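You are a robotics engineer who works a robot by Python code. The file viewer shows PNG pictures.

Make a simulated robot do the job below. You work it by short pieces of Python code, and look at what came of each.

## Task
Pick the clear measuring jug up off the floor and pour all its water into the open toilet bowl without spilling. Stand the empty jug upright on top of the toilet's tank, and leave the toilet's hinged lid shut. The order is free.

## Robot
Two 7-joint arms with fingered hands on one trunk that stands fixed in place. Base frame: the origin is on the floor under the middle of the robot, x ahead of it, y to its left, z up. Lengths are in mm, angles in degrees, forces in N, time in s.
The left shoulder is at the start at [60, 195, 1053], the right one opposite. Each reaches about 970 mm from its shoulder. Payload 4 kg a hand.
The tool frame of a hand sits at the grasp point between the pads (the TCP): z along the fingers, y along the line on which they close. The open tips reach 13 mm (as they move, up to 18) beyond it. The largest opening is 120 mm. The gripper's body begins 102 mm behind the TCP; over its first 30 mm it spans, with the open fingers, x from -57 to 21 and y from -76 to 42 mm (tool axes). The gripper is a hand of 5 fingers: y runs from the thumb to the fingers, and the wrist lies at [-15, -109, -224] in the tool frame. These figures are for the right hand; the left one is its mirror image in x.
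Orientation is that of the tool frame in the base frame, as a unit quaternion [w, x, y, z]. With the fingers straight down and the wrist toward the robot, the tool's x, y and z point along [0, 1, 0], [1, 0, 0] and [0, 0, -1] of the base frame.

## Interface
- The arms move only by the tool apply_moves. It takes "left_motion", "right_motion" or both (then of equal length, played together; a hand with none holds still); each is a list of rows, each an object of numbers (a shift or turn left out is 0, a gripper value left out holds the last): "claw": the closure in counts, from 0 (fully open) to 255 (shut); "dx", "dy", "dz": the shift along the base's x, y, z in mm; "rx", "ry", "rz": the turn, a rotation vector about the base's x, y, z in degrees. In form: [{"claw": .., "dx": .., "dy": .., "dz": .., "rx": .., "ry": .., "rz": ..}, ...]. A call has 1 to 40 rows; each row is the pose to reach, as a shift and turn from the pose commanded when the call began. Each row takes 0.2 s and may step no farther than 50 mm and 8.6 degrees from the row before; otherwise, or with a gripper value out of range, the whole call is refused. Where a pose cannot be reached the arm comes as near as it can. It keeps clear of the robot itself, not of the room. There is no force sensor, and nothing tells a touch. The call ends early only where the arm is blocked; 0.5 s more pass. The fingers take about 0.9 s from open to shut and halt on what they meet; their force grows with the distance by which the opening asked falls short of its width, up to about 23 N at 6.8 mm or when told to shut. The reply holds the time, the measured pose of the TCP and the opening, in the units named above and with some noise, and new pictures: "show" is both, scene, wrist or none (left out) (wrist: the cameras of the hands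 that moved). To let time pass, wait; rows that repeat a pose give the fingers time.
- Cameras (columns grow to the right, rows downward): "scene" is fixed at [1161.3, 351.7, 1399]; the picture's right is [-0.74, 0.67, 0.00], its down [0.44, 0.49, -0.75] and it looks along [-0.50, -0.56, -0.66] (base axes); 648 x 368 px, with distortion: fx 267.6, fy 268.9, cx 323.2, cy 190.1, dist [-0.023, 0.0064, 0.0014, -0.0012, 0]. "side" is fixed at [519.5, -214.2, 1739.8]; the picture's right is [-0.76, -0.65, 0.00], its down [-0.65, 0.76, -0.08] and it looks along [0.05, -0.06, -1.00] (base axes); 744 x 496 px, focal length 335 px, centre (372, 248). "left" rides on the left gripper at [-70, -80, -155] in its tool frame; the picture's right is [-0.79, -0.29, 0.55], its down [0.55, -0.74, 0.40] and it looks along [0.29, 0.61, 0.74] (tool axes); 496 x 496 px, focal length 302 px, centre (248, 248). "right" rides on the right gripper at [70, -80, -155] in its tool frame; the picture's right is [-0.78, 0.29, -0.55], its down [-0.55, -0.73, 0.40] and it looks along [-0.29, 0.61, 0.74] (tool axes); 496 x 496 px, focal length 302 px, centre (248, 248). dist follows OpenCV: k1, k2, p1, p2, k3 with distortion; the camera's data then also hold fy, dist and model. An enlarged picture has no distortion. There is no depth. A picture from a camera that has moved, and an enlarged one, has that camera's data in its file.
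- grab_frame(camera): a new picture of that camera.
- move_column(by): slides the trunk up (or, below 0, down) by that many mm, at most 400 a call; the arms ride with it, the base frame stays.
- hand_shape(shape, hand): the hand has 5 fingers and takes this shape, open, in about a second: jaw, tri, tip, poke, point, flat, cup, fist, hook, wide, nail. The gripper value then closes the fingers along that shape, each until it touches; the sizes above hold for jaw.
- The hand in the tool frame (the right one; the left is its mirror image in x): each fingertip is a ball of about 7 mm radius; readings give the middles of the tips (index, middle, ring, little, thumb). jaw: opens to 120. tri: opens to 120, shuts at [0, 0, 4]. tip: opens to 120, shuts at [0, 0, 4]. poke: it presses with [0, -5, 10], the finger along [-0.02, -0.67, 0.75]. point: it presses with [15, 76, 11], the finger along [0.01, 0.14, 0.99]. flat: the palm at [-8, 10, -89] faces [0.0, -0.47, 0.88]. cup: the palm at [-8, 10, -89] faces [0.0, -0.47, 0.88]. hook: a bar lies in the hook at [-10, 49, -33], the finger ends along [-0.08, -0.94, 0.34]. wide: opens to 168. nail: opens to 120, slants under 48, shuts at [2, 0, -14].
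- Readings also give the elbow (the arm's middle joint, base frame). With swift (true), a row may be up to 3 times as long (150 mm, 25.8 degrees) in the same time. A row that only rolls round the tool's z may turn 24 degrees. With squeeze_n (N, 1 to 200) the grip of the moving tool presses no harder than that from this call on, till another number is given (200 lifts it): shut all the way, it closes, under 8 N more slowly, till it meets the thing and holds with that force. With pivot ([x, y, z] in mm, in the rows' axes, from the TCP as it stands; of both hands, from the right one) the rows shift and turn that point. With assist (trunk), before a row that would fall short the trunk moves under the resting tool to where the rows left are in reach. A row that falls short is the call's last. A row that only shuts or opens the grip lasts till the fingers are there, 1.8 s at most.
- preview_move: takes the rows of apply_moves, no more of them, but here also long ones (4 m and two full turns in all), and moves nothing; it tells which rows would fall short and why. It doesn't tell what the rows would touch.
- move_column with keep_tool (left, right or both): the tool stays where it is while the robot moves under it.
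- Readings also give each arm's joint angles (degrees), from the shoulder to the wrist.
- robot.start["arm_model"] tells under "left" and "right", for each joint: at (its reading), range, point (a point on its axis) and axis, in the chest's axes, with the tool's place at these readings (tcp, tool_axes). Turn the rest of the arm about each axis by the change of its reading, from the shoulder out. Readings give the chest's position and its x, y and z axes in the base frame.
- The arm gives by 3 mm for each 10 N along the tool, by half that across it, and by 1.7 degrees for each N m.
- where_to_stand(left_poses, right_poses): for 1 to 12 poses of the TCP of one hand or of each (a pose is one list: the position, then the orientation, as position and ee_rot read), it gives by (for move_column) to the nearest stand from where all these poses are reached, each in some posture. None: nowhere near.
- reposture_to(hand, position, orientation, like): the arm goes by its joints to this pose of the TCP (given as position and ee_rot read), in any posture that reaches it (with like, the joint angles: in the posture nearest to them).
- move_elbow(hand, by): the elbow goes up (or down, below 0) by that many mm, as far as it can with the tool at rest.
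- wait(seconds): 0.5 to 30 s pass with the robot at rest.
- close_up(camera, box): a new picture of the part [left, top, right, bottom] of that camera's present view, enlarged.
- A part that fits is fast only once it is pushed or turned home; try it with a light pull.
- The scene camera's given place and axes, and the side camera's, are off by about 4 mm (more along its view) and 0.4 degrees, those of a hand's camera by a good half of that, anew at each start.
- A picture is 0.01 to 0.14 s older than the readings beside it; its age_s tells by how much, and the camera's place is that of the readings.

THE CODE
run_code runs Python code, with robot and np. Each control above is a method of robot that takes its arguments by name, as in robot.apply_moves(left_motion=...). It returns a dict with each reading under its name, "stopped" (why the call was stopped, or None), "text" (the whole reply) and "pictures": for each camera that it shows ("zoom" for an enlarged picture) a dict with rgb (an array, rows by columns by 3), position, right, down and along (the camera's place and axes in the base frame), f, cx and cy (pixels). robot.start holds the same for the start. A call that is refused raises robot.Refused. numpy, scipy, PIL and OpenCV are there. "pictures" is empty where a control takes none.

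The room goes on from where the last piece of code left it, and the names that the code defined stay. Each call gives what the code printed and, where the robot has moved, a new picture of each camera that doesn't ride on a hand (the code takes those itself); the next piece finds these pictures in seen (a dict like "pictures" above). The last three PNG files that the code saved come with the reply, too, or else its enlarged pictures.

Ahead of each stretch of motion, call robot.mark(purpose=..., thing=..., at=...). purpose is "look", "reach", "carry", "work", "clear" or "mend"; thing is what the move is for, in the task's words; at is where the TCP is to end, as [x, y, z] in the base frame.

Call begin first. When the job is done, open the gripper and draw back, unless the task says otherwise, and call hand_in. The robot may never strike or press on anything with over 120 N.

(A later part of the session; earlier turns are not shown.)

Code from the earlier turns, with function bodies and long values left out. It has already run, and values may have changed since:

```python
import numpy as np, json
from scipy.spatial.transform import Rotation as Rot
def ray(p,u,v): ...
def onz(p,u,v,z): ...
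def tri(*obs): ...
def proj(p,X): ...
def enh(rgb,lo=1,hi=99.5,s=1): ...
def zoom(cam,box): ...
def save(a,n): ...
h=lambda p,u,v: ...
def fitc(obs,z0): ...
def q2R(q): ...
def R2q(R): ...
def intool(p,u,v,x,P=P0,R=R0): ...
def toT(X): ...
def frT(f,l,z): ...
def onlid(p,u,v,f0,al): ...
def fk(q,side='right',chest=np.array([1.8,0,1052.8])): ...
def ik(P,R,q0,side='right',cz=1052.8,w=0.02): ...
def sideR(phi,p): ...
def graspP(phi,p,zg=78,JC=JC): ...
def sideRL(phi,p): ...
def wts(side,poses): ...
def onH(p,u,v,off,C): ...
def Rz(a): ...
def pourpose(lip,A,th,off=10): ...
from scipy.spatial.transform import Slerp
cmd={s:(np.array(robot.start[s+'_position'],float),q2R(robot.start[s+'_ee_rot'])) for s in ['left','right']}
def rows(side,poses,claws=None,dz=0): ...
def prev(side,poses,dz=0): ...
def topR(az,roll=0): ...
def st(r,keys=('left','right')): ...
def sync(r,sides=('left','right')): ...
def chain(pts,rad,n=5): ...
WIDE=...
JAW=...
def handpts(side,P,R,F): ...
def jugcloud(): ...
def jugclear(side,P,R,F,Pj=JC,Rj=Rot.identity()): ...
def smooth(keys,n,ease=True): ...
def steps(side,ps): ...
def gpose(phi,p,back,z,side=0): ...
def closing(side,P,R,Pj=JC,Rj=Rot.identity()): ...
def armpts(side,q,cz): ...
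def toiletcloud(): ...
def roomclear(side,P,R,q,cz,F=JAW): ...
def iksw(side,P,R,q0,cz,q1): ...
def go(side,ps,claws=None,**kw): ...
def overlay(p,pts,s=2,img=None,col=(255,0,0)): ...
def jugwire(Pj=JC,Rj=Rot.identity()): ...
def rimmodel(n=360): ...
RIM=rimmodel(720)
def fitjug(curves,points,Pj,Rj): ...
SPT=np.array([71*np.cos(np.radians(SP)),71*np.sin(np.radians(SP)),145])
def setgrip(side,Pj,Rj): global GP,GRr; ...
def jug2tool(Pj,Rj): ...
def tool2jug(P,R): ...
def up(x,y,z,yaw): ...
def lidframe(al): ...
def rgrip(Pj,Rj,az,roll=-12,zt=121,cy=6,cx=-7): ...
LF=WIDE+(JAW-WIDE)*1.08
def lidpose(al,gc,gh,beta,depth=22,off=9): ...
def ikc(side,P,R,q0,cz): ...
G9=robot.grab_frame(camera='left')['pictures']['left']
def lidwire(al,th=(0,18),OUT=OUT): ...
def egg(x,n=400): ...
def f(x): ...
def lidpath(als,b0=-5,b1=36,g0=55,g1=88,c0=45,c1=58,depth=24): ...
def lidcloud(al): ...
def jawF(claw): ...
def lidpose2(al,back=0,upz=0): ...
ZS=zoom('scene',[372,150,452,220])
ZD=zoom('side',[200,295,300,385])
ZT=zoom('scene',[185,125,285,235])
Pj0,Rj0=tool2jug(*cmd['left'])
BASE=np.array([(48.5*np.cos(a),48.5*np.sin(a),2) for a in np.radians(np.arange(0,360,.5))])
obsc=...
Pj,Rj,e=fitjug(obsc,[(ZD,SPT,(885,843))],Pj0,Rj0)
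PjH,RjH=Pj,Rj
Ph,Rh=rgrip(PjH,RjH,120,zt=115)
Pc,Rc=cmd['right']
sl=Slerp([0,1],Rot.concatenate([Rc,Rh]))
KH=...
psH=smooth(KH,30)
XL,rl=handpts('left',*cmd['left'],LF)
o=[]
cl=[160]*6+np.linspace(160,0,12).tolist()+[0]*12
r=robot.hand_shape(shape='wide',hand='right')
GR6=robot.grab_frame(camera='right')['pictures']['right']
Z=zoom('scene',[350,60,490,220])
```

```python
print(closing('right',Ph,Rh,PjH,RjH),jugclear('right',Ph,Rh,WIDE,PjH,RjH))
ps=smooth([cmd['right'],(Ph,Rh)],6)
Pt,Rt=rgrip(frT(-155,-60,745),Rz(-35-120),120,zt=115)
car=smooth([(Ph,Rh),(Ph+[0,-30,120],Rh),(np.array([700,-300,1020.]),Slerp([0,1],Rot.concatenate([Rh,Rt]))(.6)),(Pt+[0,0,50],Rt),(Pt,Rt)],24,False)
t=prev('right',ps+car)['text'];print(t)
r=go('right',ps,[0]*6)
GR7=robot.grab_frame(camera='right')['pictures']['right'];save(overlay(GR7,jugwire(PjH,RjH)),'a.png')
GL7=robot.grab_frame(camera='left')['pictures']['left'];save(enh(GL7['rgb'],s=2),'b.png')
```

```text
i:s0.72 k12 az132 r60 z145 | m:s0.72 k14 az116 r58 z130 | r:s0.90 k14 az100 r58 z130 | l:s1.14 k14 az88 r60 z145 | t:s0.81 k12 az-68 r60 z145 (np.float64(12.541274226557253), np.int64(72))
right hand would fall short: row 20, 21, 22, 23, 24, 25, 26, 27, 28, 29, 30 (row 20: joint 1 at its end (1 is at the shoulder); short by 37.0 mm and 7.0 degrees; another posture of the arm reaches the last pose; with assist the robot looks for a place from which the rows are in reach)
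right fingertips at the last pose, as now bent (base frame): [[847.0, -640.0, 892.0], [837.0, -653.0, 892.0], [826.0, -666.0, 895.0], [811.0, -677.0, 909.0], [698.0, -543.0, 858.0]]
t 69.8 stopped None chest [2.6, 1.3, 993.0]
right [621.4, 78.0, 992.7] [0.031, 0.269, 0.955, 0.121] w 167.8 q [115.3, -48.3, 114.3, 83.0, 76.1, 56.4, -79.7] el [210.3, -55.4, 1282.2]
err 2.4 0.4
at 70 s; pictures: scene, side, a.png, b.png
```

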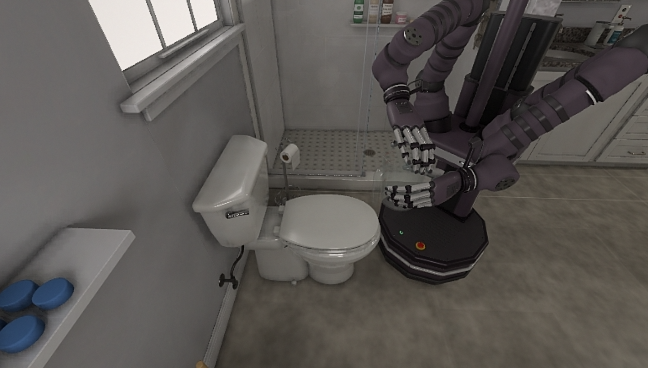

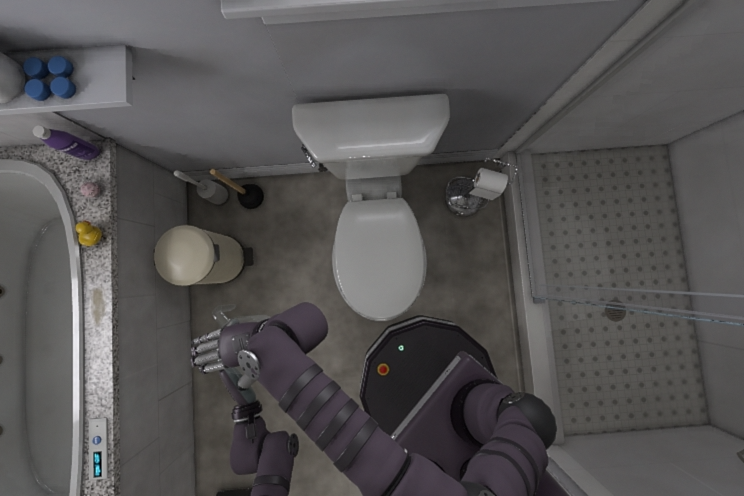

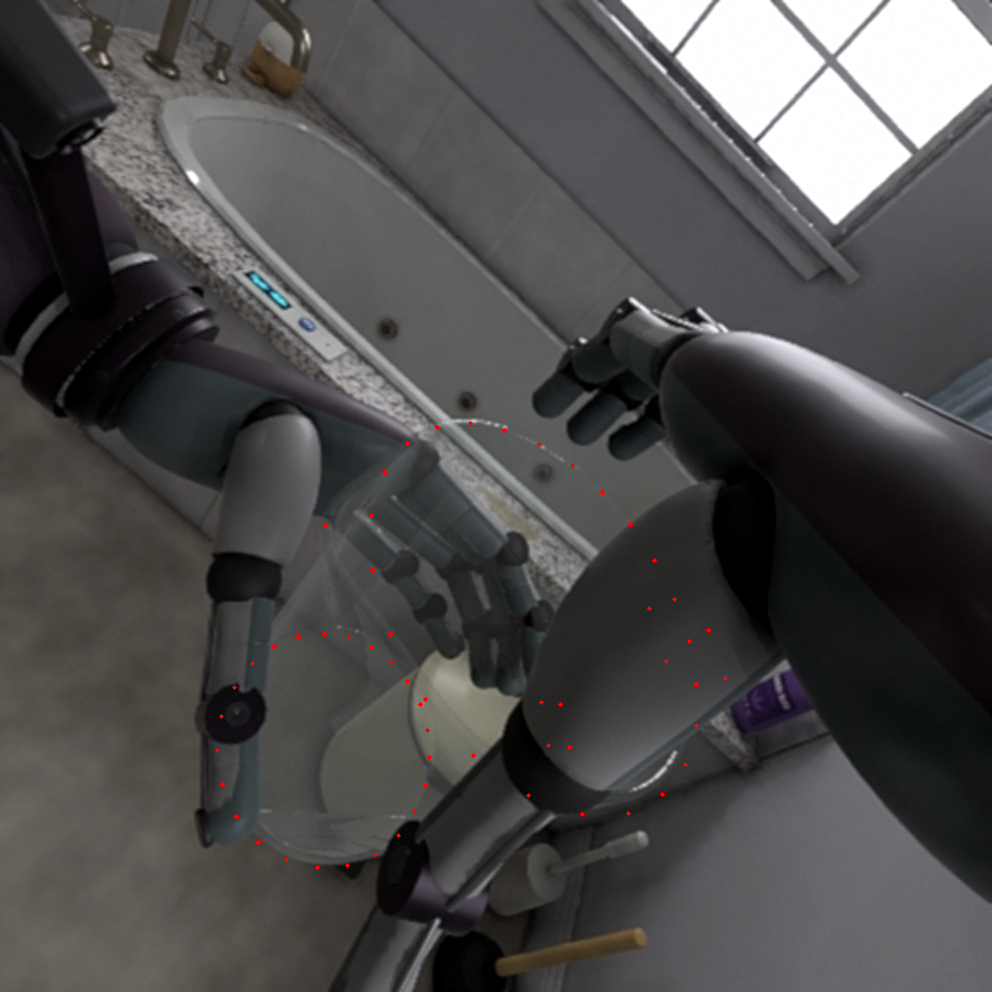

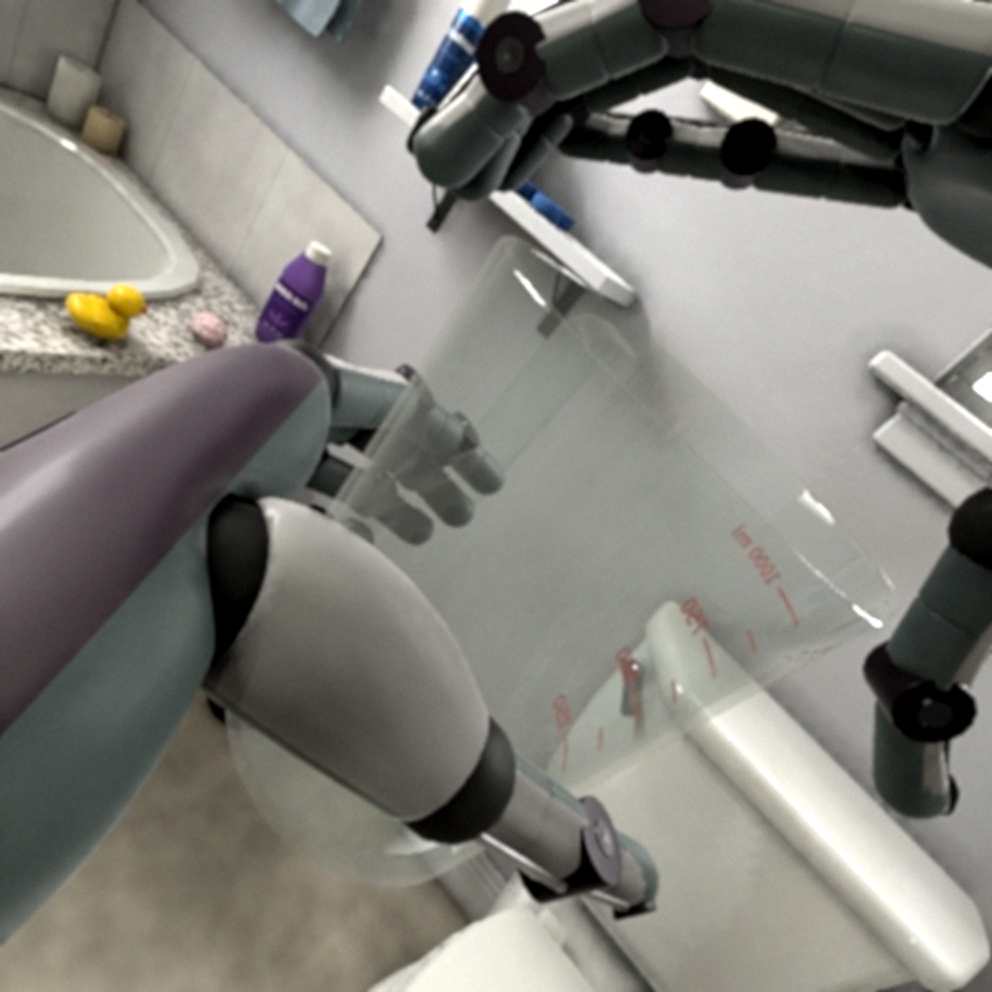

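```python
qn=np.array(r['right_joint angles']);ch=np.array([1.8,0,993.])
GPr=RjH.inv().apply(Ph-PjH);GRr2=RjH.inv()*Rh
def tilt(R): return np.degrees(np.arccos(np.clip((R*GRr2.inv()).apply([0,0,1])[2],-1,1)))
def RJ(yaz): return Rz(yaz-120)*GRr2
# row paths that draw the arm in on the way
for via in [(520,-200,1080),(450,-250,1060),(430,-330,1040),(400,-300,950),(500,-380,1100),(380,-380,1000)]:
  for yv in (30,0,-20):
    car=smooth([(Ph,Rh),(Ph+[40,-90,15],Rh),(np.array(via,float),RJ(yv)),(Pt+[0,0,60],Rt),(Pt,Rt)],30,False)
    print(via,yv,prev('right',car)['text'].split('\n')[0][:130])
```

```text
(520, -200, 1080) 30 right hand would fall short: row 19, 20, 21, 22, 23, 24, 25, 26, 27, 28, 29, 30 (row 19: joint 1 at its end (1 is at the shoulder)
(520, -200, 1080) 0 right hand would fall short: row 21, 22, 23, 24, 25, 26, 27, 28, 29, 30 (row 21: joint 1 at its end (1 is at the shoulder); short 
(520, -200, 1080) -20 right hand would fall short: row 22, 23, 24, 25, 26, 27, 28, 29, 30 (row 22: joint 1 at its end (1 is at the shoulder); short by 1
(450, -250, 1060) 30 right hand would fall short: row 21, 22, 23, 24, 25, 26, 27, 28, 29, 30 (row 21: joint 1 at its end (1 is at the shoulder); short 
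(450, -250, 1060) 0 right hand would fall short: row 21, 22, 23, 24, 25, 26, 27, 28, 29, 30 (row 21: joint 1 at its end (1 is at the shoulder); short 
(450, -250, 1060) -20 right hand would fall short: row 22, 23, 24, 25, 26, 27, 28, 29, 30 (row 22: joint 1 at its end (1 is at the shoulder); short by 4
(430, -330, 1040) 30 right hand would fall short: row 21, 22, 23, 24, 25, 26, 27, 28, 29, 30 (row 21: joint 1 at its end (1 is at the shoulder); short 
(430, -330, 1040) 0 right hand would fall short: row 22, 23, 24, 25, 26, 27, 28, 29, 30 (row 22: joint 1 at its end (1 is at the shoulder); short by 4
(430, -330, 1040) -20 right hand would fall short: row 22, 23, 24, 25, 26, 27, 28, 29, 30 (row 22: joint 1 at its end (1 is at the shoulder); short by 9
(400, -300, 950) 30 right hand would fall short: row 21, 22, 23, 24, 25, 26, 27, 28, 29, 30 (row 21: joint 1 at its end (1 is at the shoulder); short 
(400, -300, 950) 0 right hand would fall short: row 21, 22, 23, 24, 25, 26, 27, 28, 29, 30 (row 21: joint 1 at its end (1 is at the shoulder); short 
(400, -300, 950) -20 right hand would fall short: row 22, 23, 24, 25, 26, 27, 28, 29, 30 (row 22: joint 1 at its end (1 is at the shoulder); short by 3
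(500, -380, 1100) 30 right hand would fall short: row 20, 21, 22, 23, 24, 25, 26, 27, 28, 29, 30 (row 20: joint 1 at its end (1 is at the shoulder); sh
(500, -380, 1100) 0 right hand would fall short: row 21, 22, 23, 24, 25, 26, 27, 28, 29, 30 (row 21: joint 1 at its end (1 is at the shoulder); short 
(500, -380, 1100) -20 right hand would fall short: row 22, 23, 24, 25, 26, 27, 28, 29, 30 (row 22: joint 1 at its end (1 is at the shoulder); short by 2
(380, -380, 1000) 30 every row is in reach
(380, -380, 1000) 0 right hand would fall short: row 22, 23, 24, 25, 26, 27, 28, 29, 30 (row 22: joint 1 at its end (1 is at the shoulder); short by 2
(380, -380, 1000) -20 right hand would fall short: row 22, 23, 24, 25, 26, 27, 28, 29, 30 (row 22: joint 1 at its end (1 is at the shoulder); short by 1
at 70 s; pictures: scene, side
```

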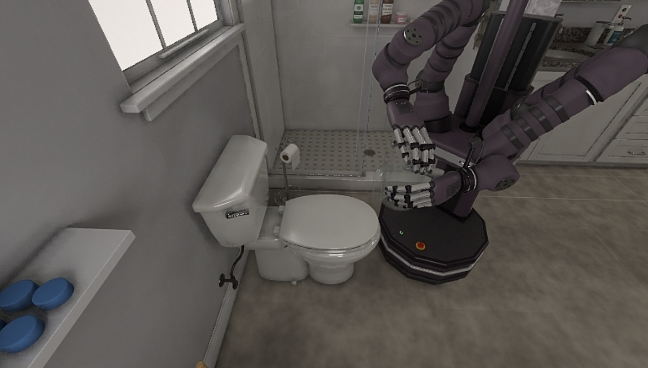

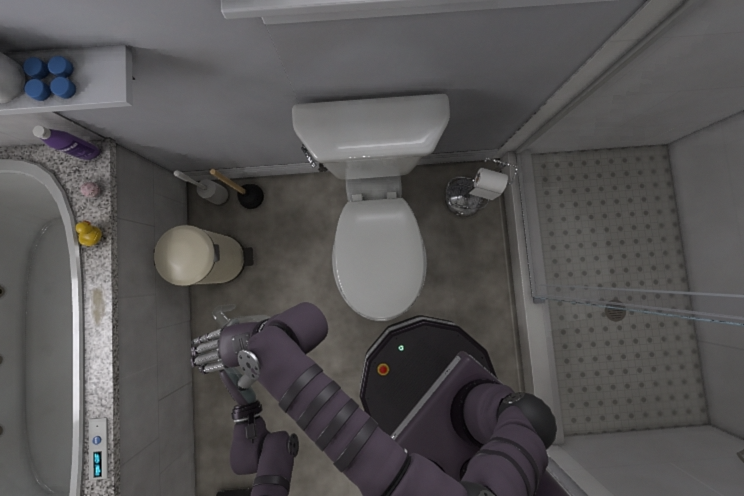

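```python
for via in [(440,-340,1000),(440,-340,940),(400,-340,1000),(420,-380,1000),(470,-380,1000),(380,-380,950),(400,-400,1040),(450,-300,930),(480,-350,930)]:
  o=[]
  for yv in (60,45,30):
    car=smooth([(Ph,Rh),(Ph+[30,-90,10],Rh),(np.array(via,float),RJ(yv)),(Pt+[0,0,60],Rt),(Pt,Rt)],34,False)
    o.append(prev('right',car)['text'].startswith('every'))
  print(via,o)
Pa=Ph+[20,-110,0];qa,e=ik(Pa,Rh,qn,'right',993);print(qa,e)
for Pb,Rb in [(Pt+[-60,50,90],Rt),(np.array([620,-380,960.]),RJ(0))]:
  for q1 in (-10,20,50):
    qb,e=iksw('right',Pb,Rb,[q1,40,q1-15,70,0,30,0],993,q1);print(qb.round(),round(e),[(tuple(fk(qa+(qb-qa)*t,'right',ch)[0].round().astype(int).tolist()),round(tilt(fk(qa+(qb-qa)*t,'right',ch)[1]))) for t in (.2,.4,.6,.8)])
```

```text
(440, -340, 1000) [True, True, False]
(440, -340, 940) [False, True, True]
(400, -340, 1000) [True, True, False]
(420, -380, 1000) [True, True, True]
(470, -380, 1000) [False, True, True]
(380, -380, 950) [True, True, True]
(400, -400, 1040) [True, True, True]
(450, -300, 930) [True, True, False]
(480, -350, 930) [False, False, True]
[126.7 -44.9 113.7  81.4  74.7  64.3 -86.9] 0.0019895543694074965
[-10.  37. -42.  79. -20.  16.  31.] 0 [((617, -184, 1211), 13), ((579, -380, 1263), 22), ((601, -519, 1140), 26), ((650, -561, 986), 19)]
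[ 20.  28.  -0.  87. -77.  23.  70.] 0 [((608, -193, 1148), 6), ((564, -375, 1215), 3), ((563, -525, 1168), 8), ((623, -589, 1061), 7)]
[ 50.  33.  42.  88. -96.  39.  72.] 0 [((600, -184, 1112), 8), ((560, -352, 1172), 8), ((558, -499, 1150), 7), ((613, -577, 1067), 5)]
[-10.   9. -22. 110. -11.  10.  -9.] 0 [((612, -135, 1147), 13), ((569, -262, 1217), 16), ((565, -364, 1169), 14), ((593, -398, 1058), 8)]
[ 20.   8.   9. 115. -42.   8.  19.] 0 [((610, -156, 1099), 9), ((571, -286, 1157), 10), ((559, -388, 1136), 7), ((584, -424, 1059), 4)]
[ 50.   9.  39. 118. -65.   8.  38.] 0 [((607, -174, 1061), 10), ((572, -308, 1106), 12), ((561, -407, 1101), 10), ((585, -440, 1049), 7)]
at 70 s; pictures: scene, side
```

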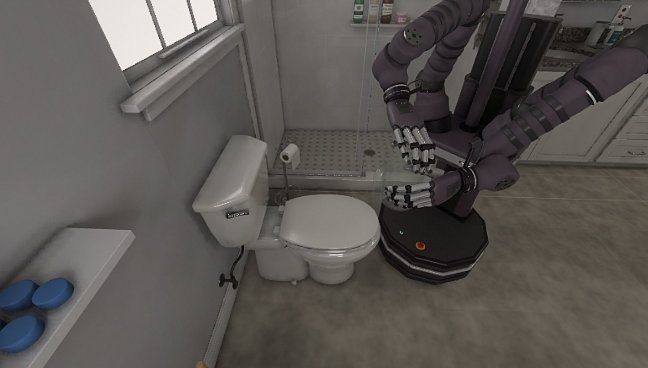

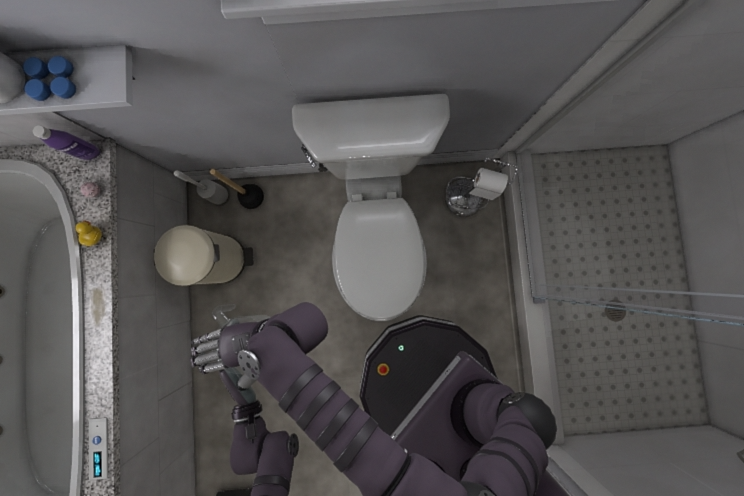

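```python
r=go('right',[cmd['right']],[255],squeeze_n=14);print(r['right_fingertips'],r['left_fingertips'],r['left_grip_width'])
GR8=robot.grab_frame(camera='right')['pictures']['right'];save(overlay(GR8,jugwire(PjH,RjH)),'a.png')
GL8=robot.grab_frame(camera='left')['pictures']['left'];save(enh(GL8['rgb'],s=2),'b.png')
Z=zoom('scene',[365,115,465,220]);save(enh(Z['rgb'],s=2),'c.png')
```

```text
t 72.5 stopped None chest [2.6, 1.3, 993.0]
right [621.2, 77.9, 992.4] [0.031, 0.269, 0.955, 0.121] w 128.1 q [115.4, -48.3, 114.3, 83.0, 76.1, 56.4, -79.8] el [210.3, -55.4, 1282.2]
err 2.4 0.4
[[6.7, 71.6, 2.3], [-11.2, 74.2, -0.1], [-27.7, 71.8, -0.9], [-43.8, 70.1, -19.2], [-0.6, -63.8, 2.6]] [[-5.8, 66.3, 3.8], [11.6, 63.4, 5.3], [27.9, 62.6, 1.7], [43.4, 60.7, -14.1], [0.2, -62.8, 3.0]] 108.2
at 72 s; pictures: scene, side, a.png, b.png, c.png
```

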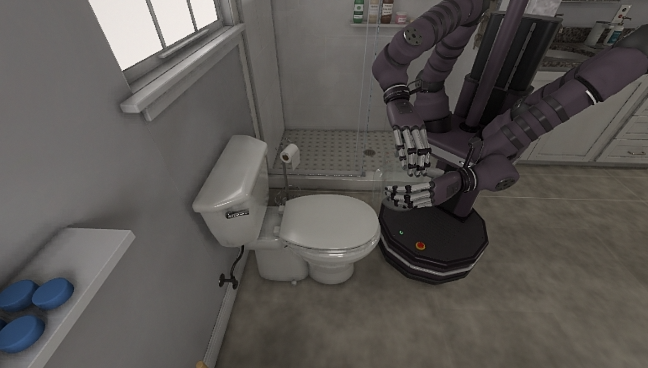

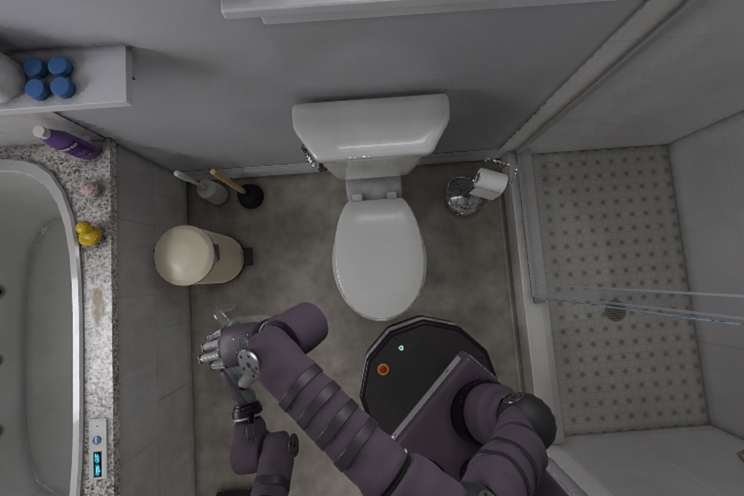

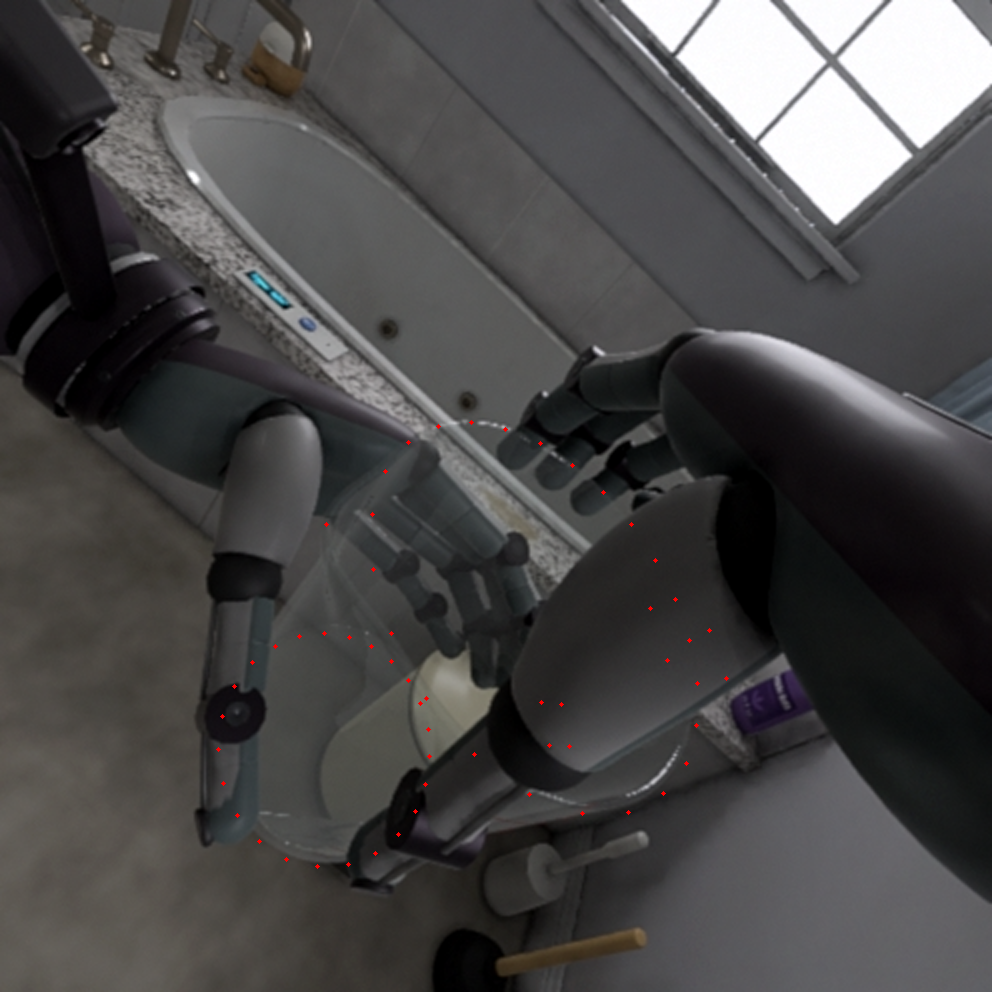

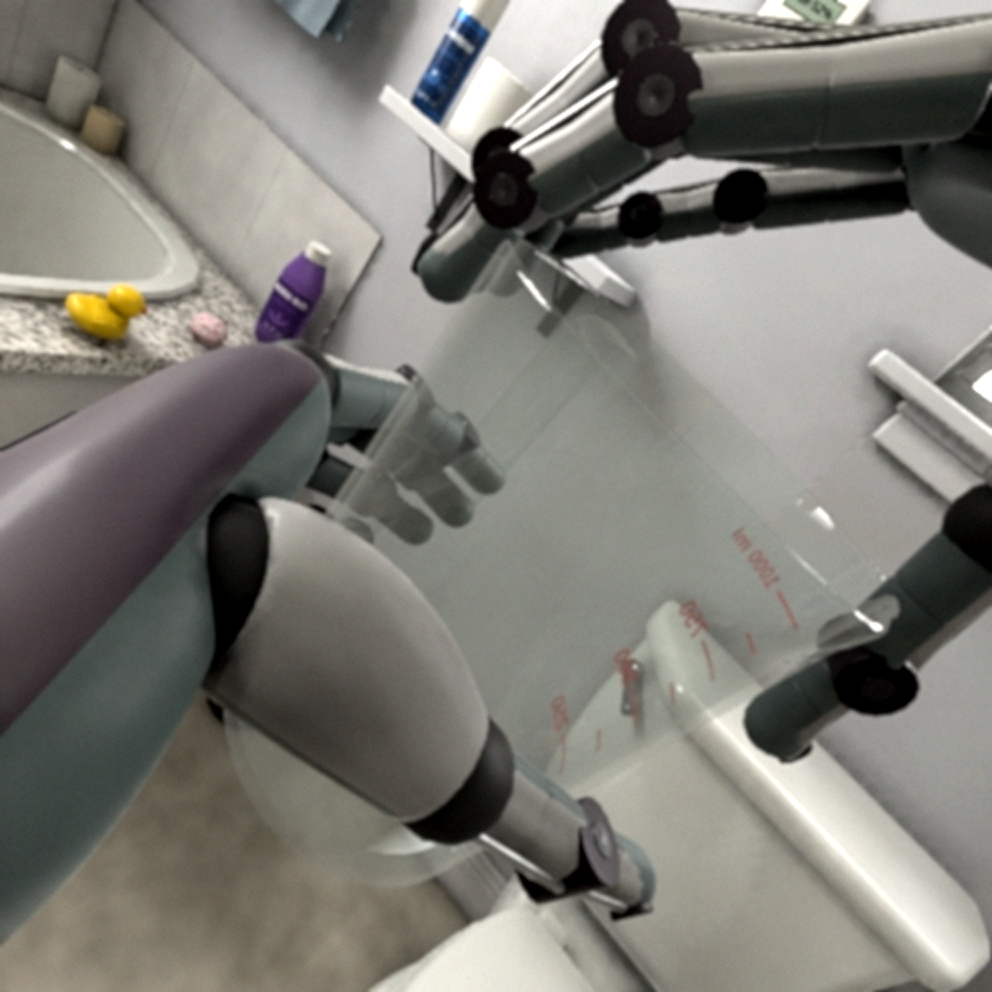

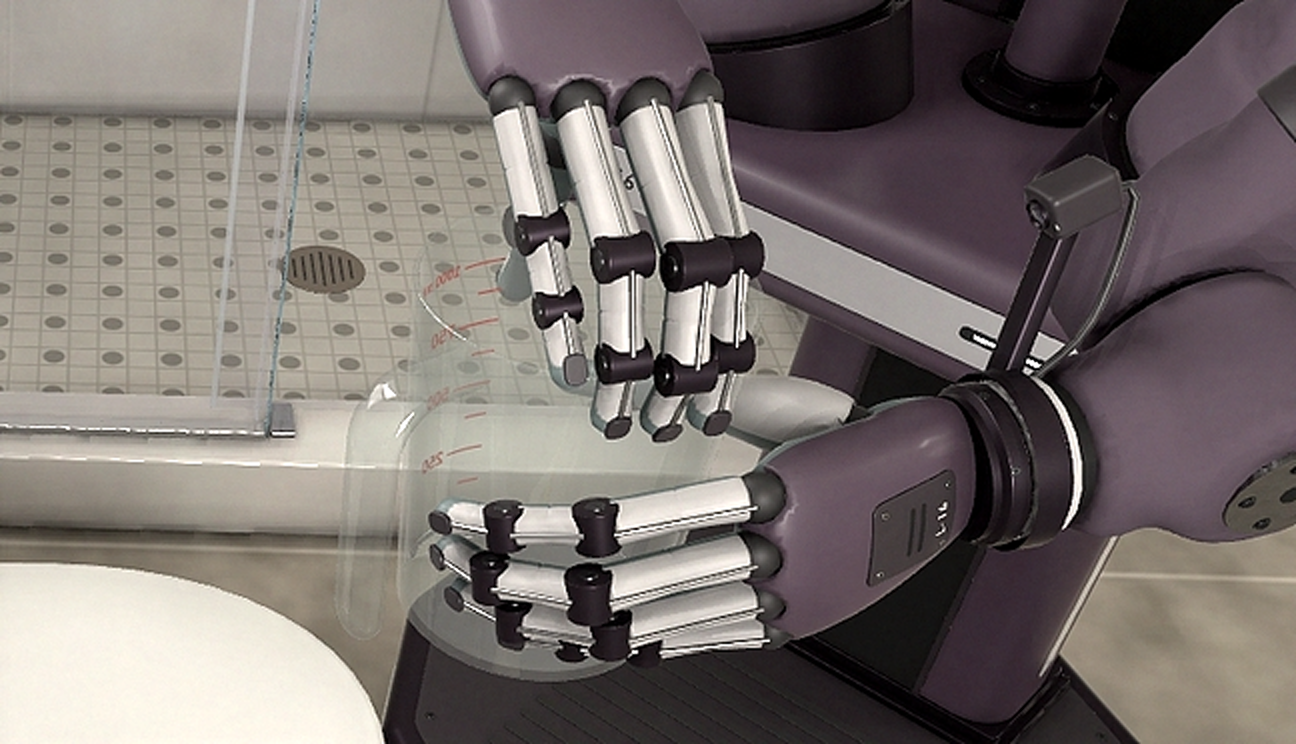

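```python
robot.mark(purpose='clear',thing='empty jug',at=[float(v) for v in cmd['left'][0]+[-75,115,-20]])
r=go('left',[cmd['left']],[72]);print(r['right_fingertips'],r['left_fingertips'],r['right_grip_width'])
GR9=robot.grab_frame(camera='right')['pictures']['right'];save(overlay(GR9,jugwire(PjH,RjH)),'a.png')
GL9=robot.grab_frame(camera='left')['pictures']['left'];save(enh(GL9['rgb'],s=2),'b.png')
Z=zoom('scene',[365,115,465,220]);save(enh(Z['rgb'],s=2),'c.png')
```

```text
t 74.0 stopped None chest [2.6, 1.3, 993.0]
left [629.8, 67.9, 939.6] [0.502, 0.505, 0.613, -0.342] w 113.8 q [22.4, 27.8, 24.1, 130.1, -38.8, -43.8, 65.7] el [245.9, 353.4, 1248.1]
err 2.1 0.3
[[6.5, 70.3, 2.0], [-11.9, 72.5, 0.6], [-27.7, 70.0, -0.9], [-42.5, 69.1, -19.7], [0.8, -59.6, 4.3]] [[-5.5, 69.7, 2.3], [10.7, 66.9, 3.9], [27.2, 66.6, 0.2], [42.9, 64.8, -16.0], [-0.2, -64.2, 1.0]] 116.9
at 74 s; pictures: scene, side, a.png, b.png, c.png
```

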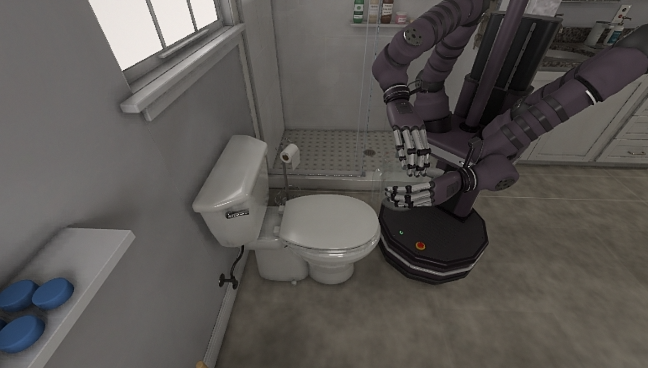

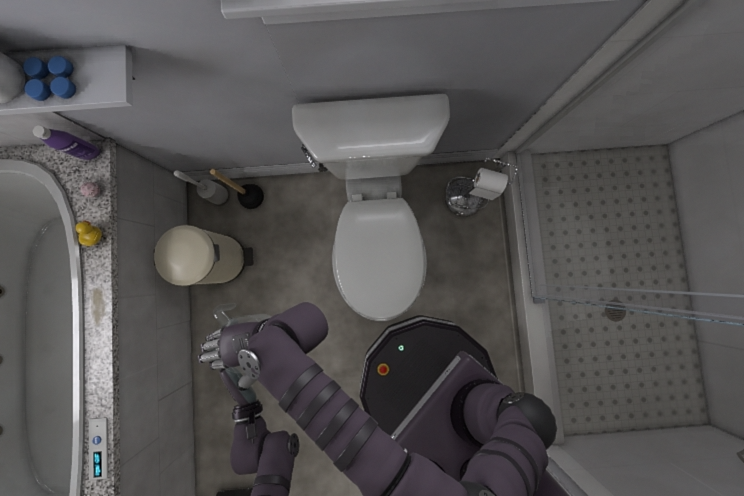

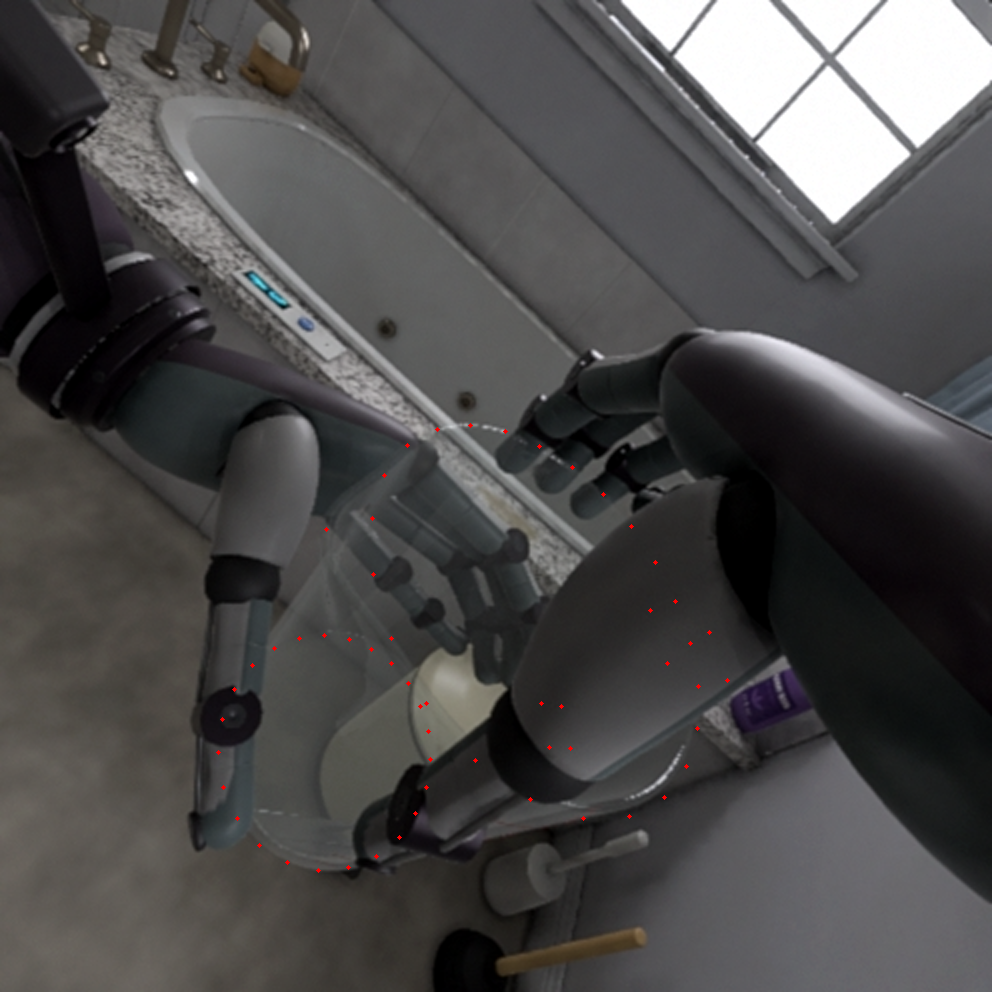

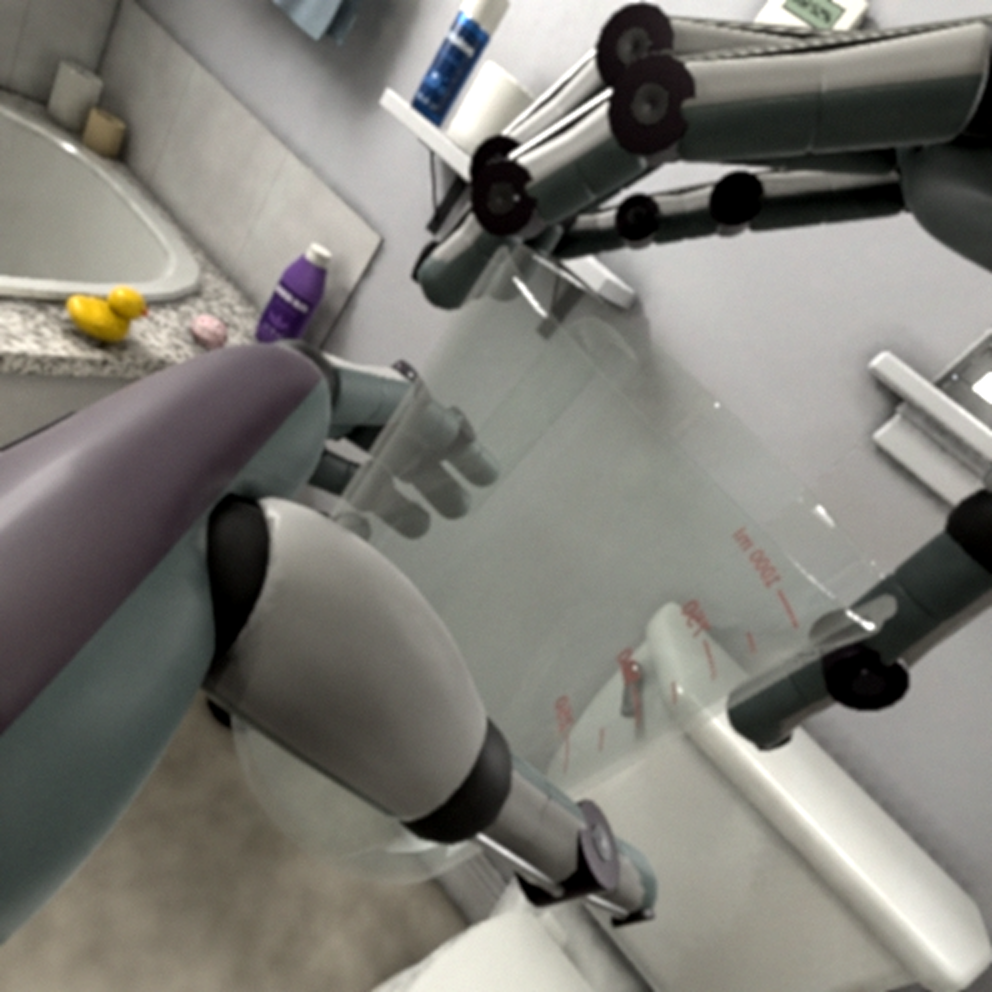

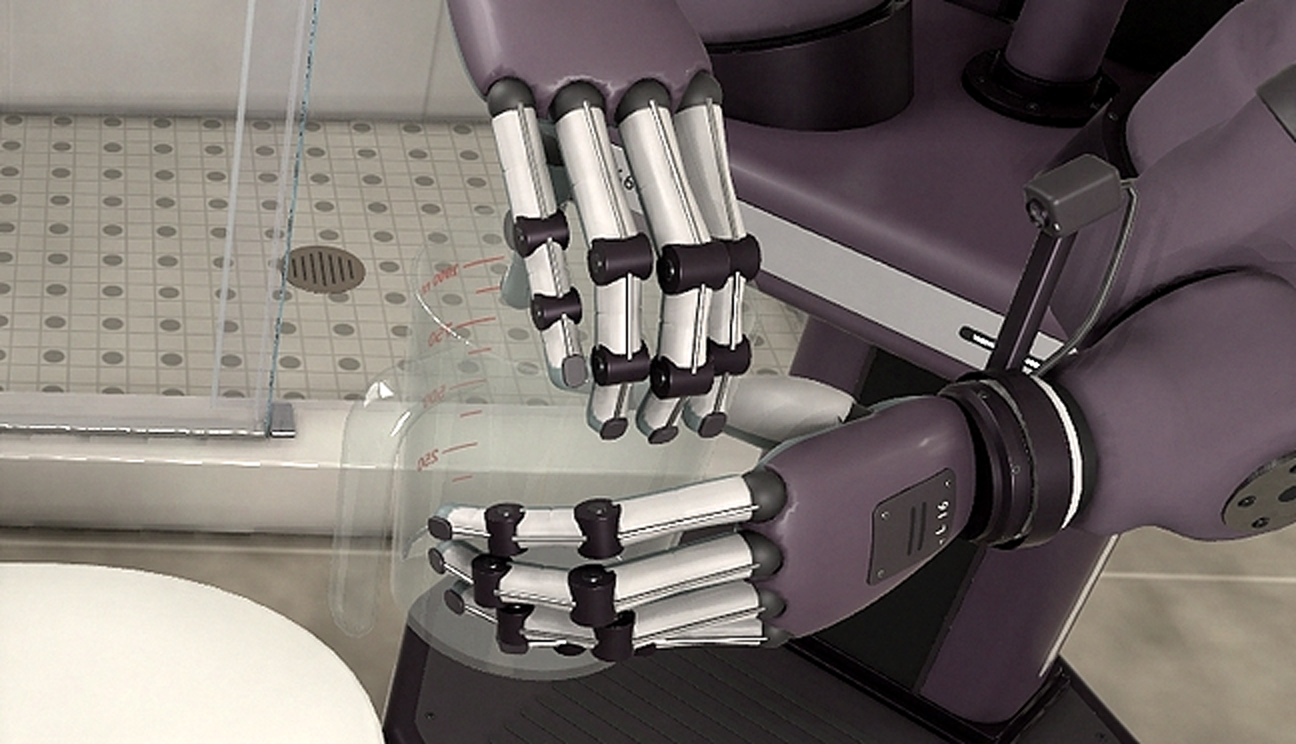

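```python
import time
time.sleep(1.5)
g=robot.grab_frame(camera='right');print(g['text'])
GR10=g['pictures']['right'];save(overlay(GR10,jugwire(PjH,RjH)),'a.png')
Zb=zoom('scene',[365,115,465,220]);save(enh(Zb['rgb'],s=2),'c.png')
ZL=zoom('left',[200,60,496,400]);save(enh(ZL['rgb'],s=2),'b.png')
```

```text
taken
at 74 s; pictures: a.png, c.png, b.png
```

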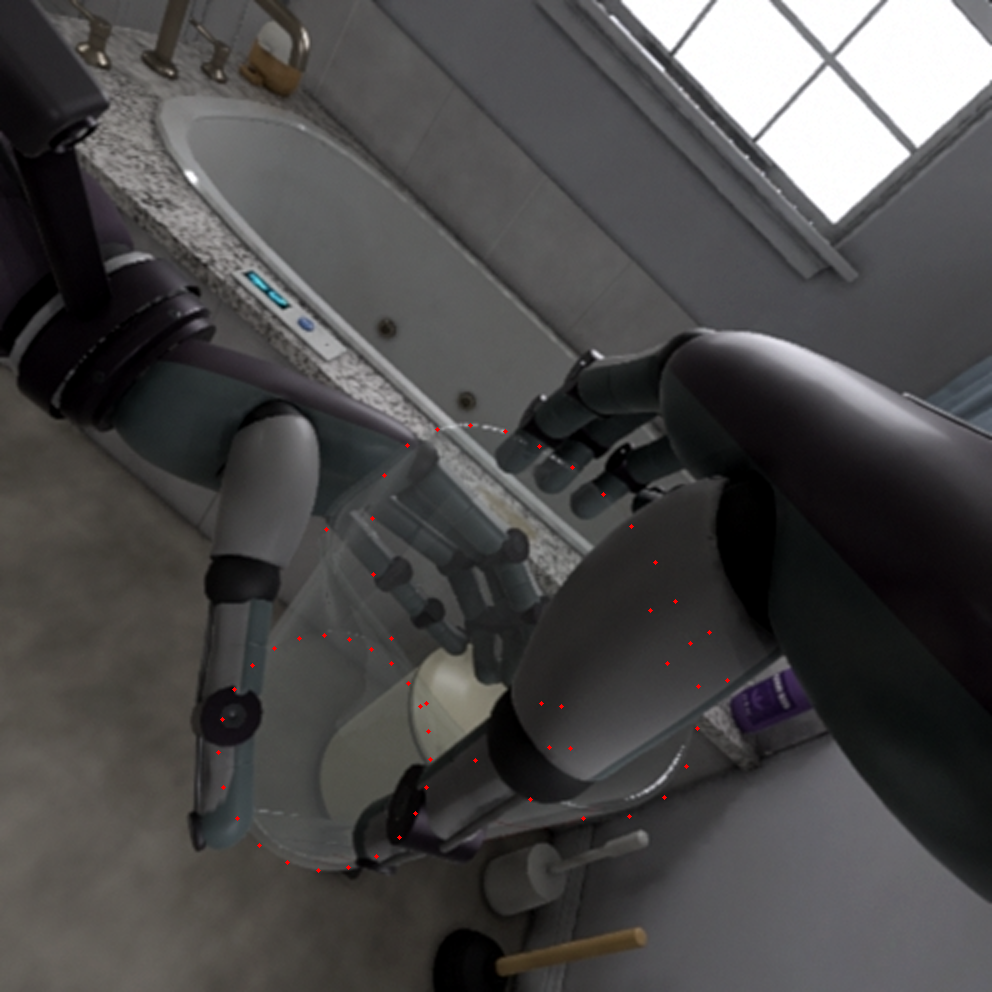

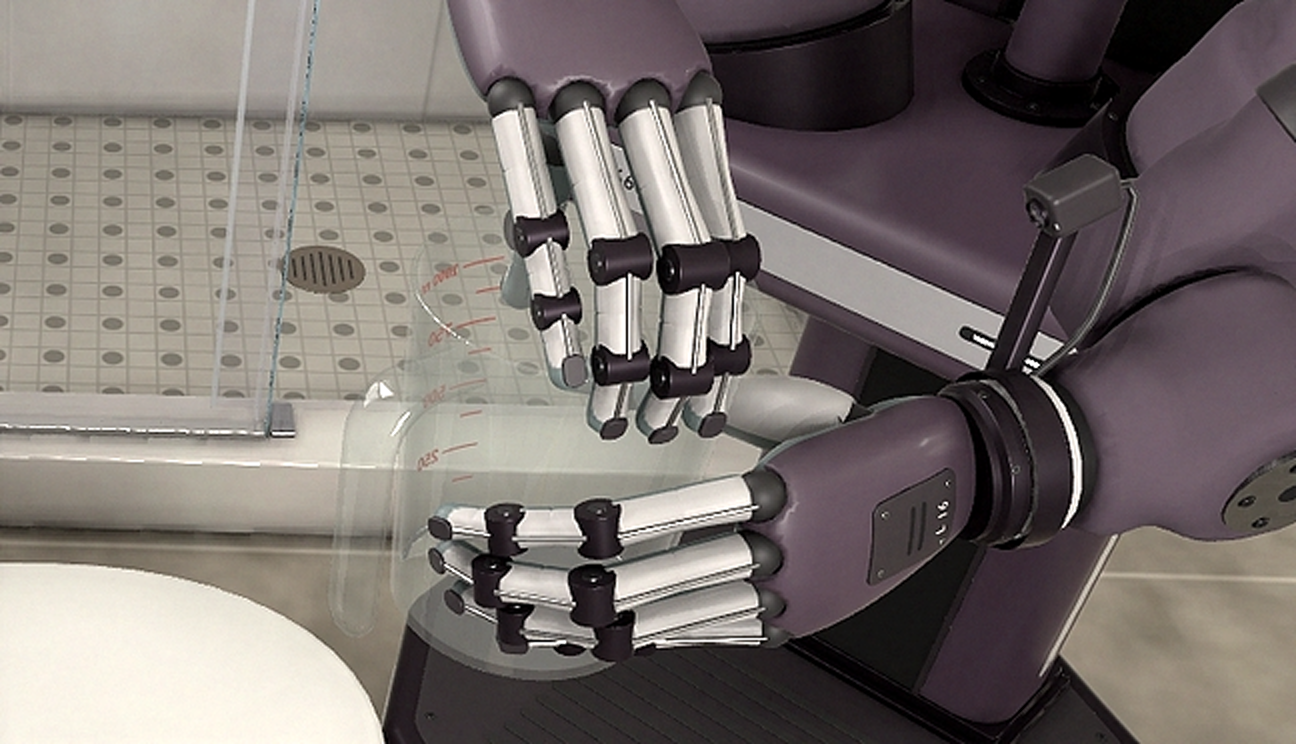

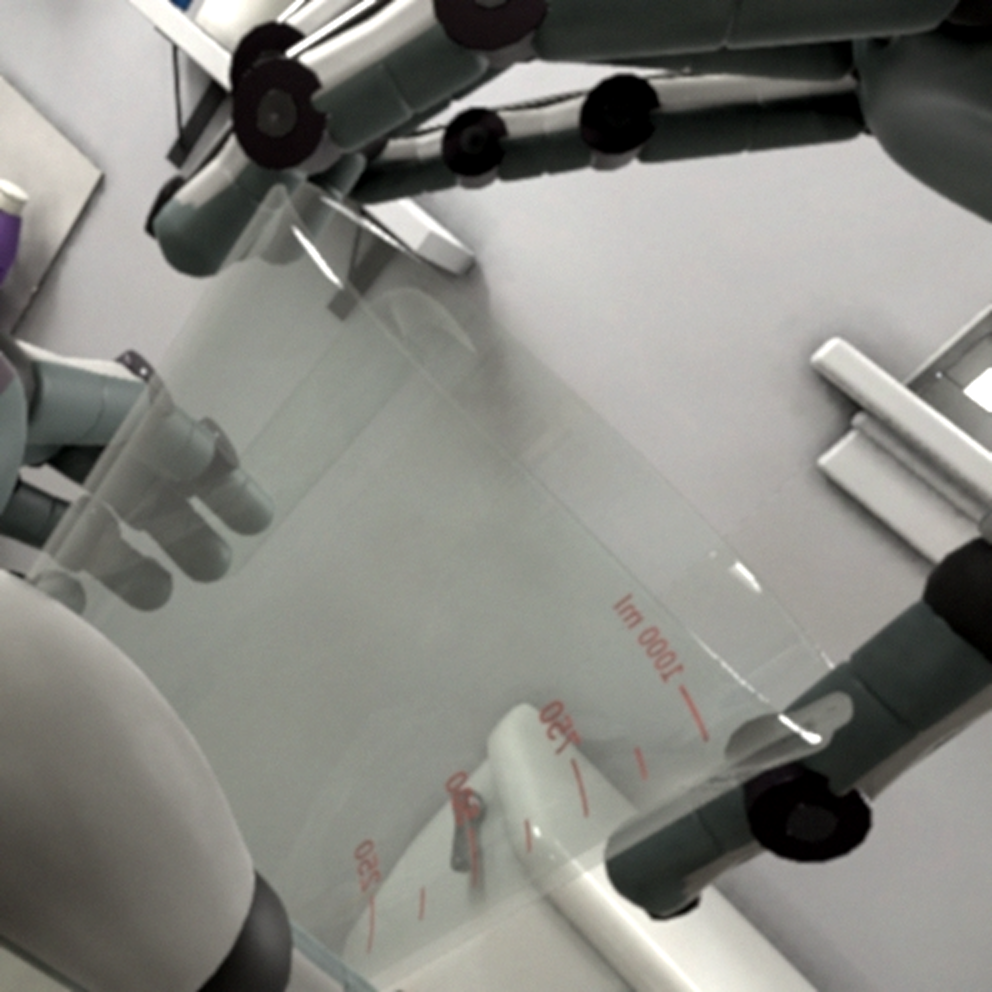

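```python
PL_,RL_=cmd['left'];zh=RL_.apply([0,0,1]);zh[2]=0;zh/=np.linalg.norm(zh)
ps=[(PL_,RL_),(PL_-zh*2,RL_)]+[(PL_-zh*d+[0,0,-d*0.18],RL_) for d in (10,28,55,88,118,138,146)]
cl=[30,0]+[0]*7
XR,rr=handpts('right',*cmd['right'],JAW)
print([(round(jugclear('left',P,R,WIDE,PjH,RjH)[0]),round((np.linalg.norm(handpts('left',P,R,WIDE)[0][:,None]-XR[None],axis=2)-handpts('left',P,R,WIDE)[1][:,None]-rr[None]).min())) for P,R in ps])
t=prev('left',ps)['text'];print(t);assert t.startswith('every')
robot.mark(purpose='clear',thing='empty jug',at=[float(v) for v in ps[-1][0]])
r=go('left',ps,cl);print(r['right_fingertips'],r['right_grip_width'],r['right_position'])
GR11=robot.grab_frame(camera='right')['pictures']['right'];save(overlay(GR11,jugwire(PjH,RjH)),'a.png')
ZS=zoom('scene',[360,115,460,220]);save(overlay(ZS,jugwire(PjH,RjH)),'c.png')
GL11=robot.grab_frame(camera='left')['pictures']['left'];save(overlay(GL11,jugwire(PjH,RjH)),'b.png')
```

```text
[(15, 19), (17, 20), (21, 26), (25, 40), (35, 55), (56, 72), (79, 91), (96, 106), (103, 113)]
every row is in reach
left fingertips at the last pose, as now bent (base frame): [[656.0, 219.0, 923.0], [654.0, 223.0, 906.0], [652.0, 231.0, 892.0], [647.0, 250.0, 880.0], [527.0, 188.0, 906.0]]
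t 78.6 stopped None chest [2.4, 1.6, 993.0]
left [589.7, 206.9, 910.8] [0.501, 0.505, 0.614, -0.342] w 167.8 q [41.0, 24.6, 17.4, 131.8, -69.5, -52.0, 81.0] el [202.2, 400.3, 1244.6]
err 0.9 0.2
[[6.5, 70.3, 2.0], [-11.3, 72.9, 1.3], [-27.7, 70.0, -0.9], [-43.4, 68.8, -17.7], [-0.2, -66.0, 2.3]] 126.1 [622.5, 76.7, 993.3]
at 79 s; pictures: scene, side, a.png, c.png, b.png
```

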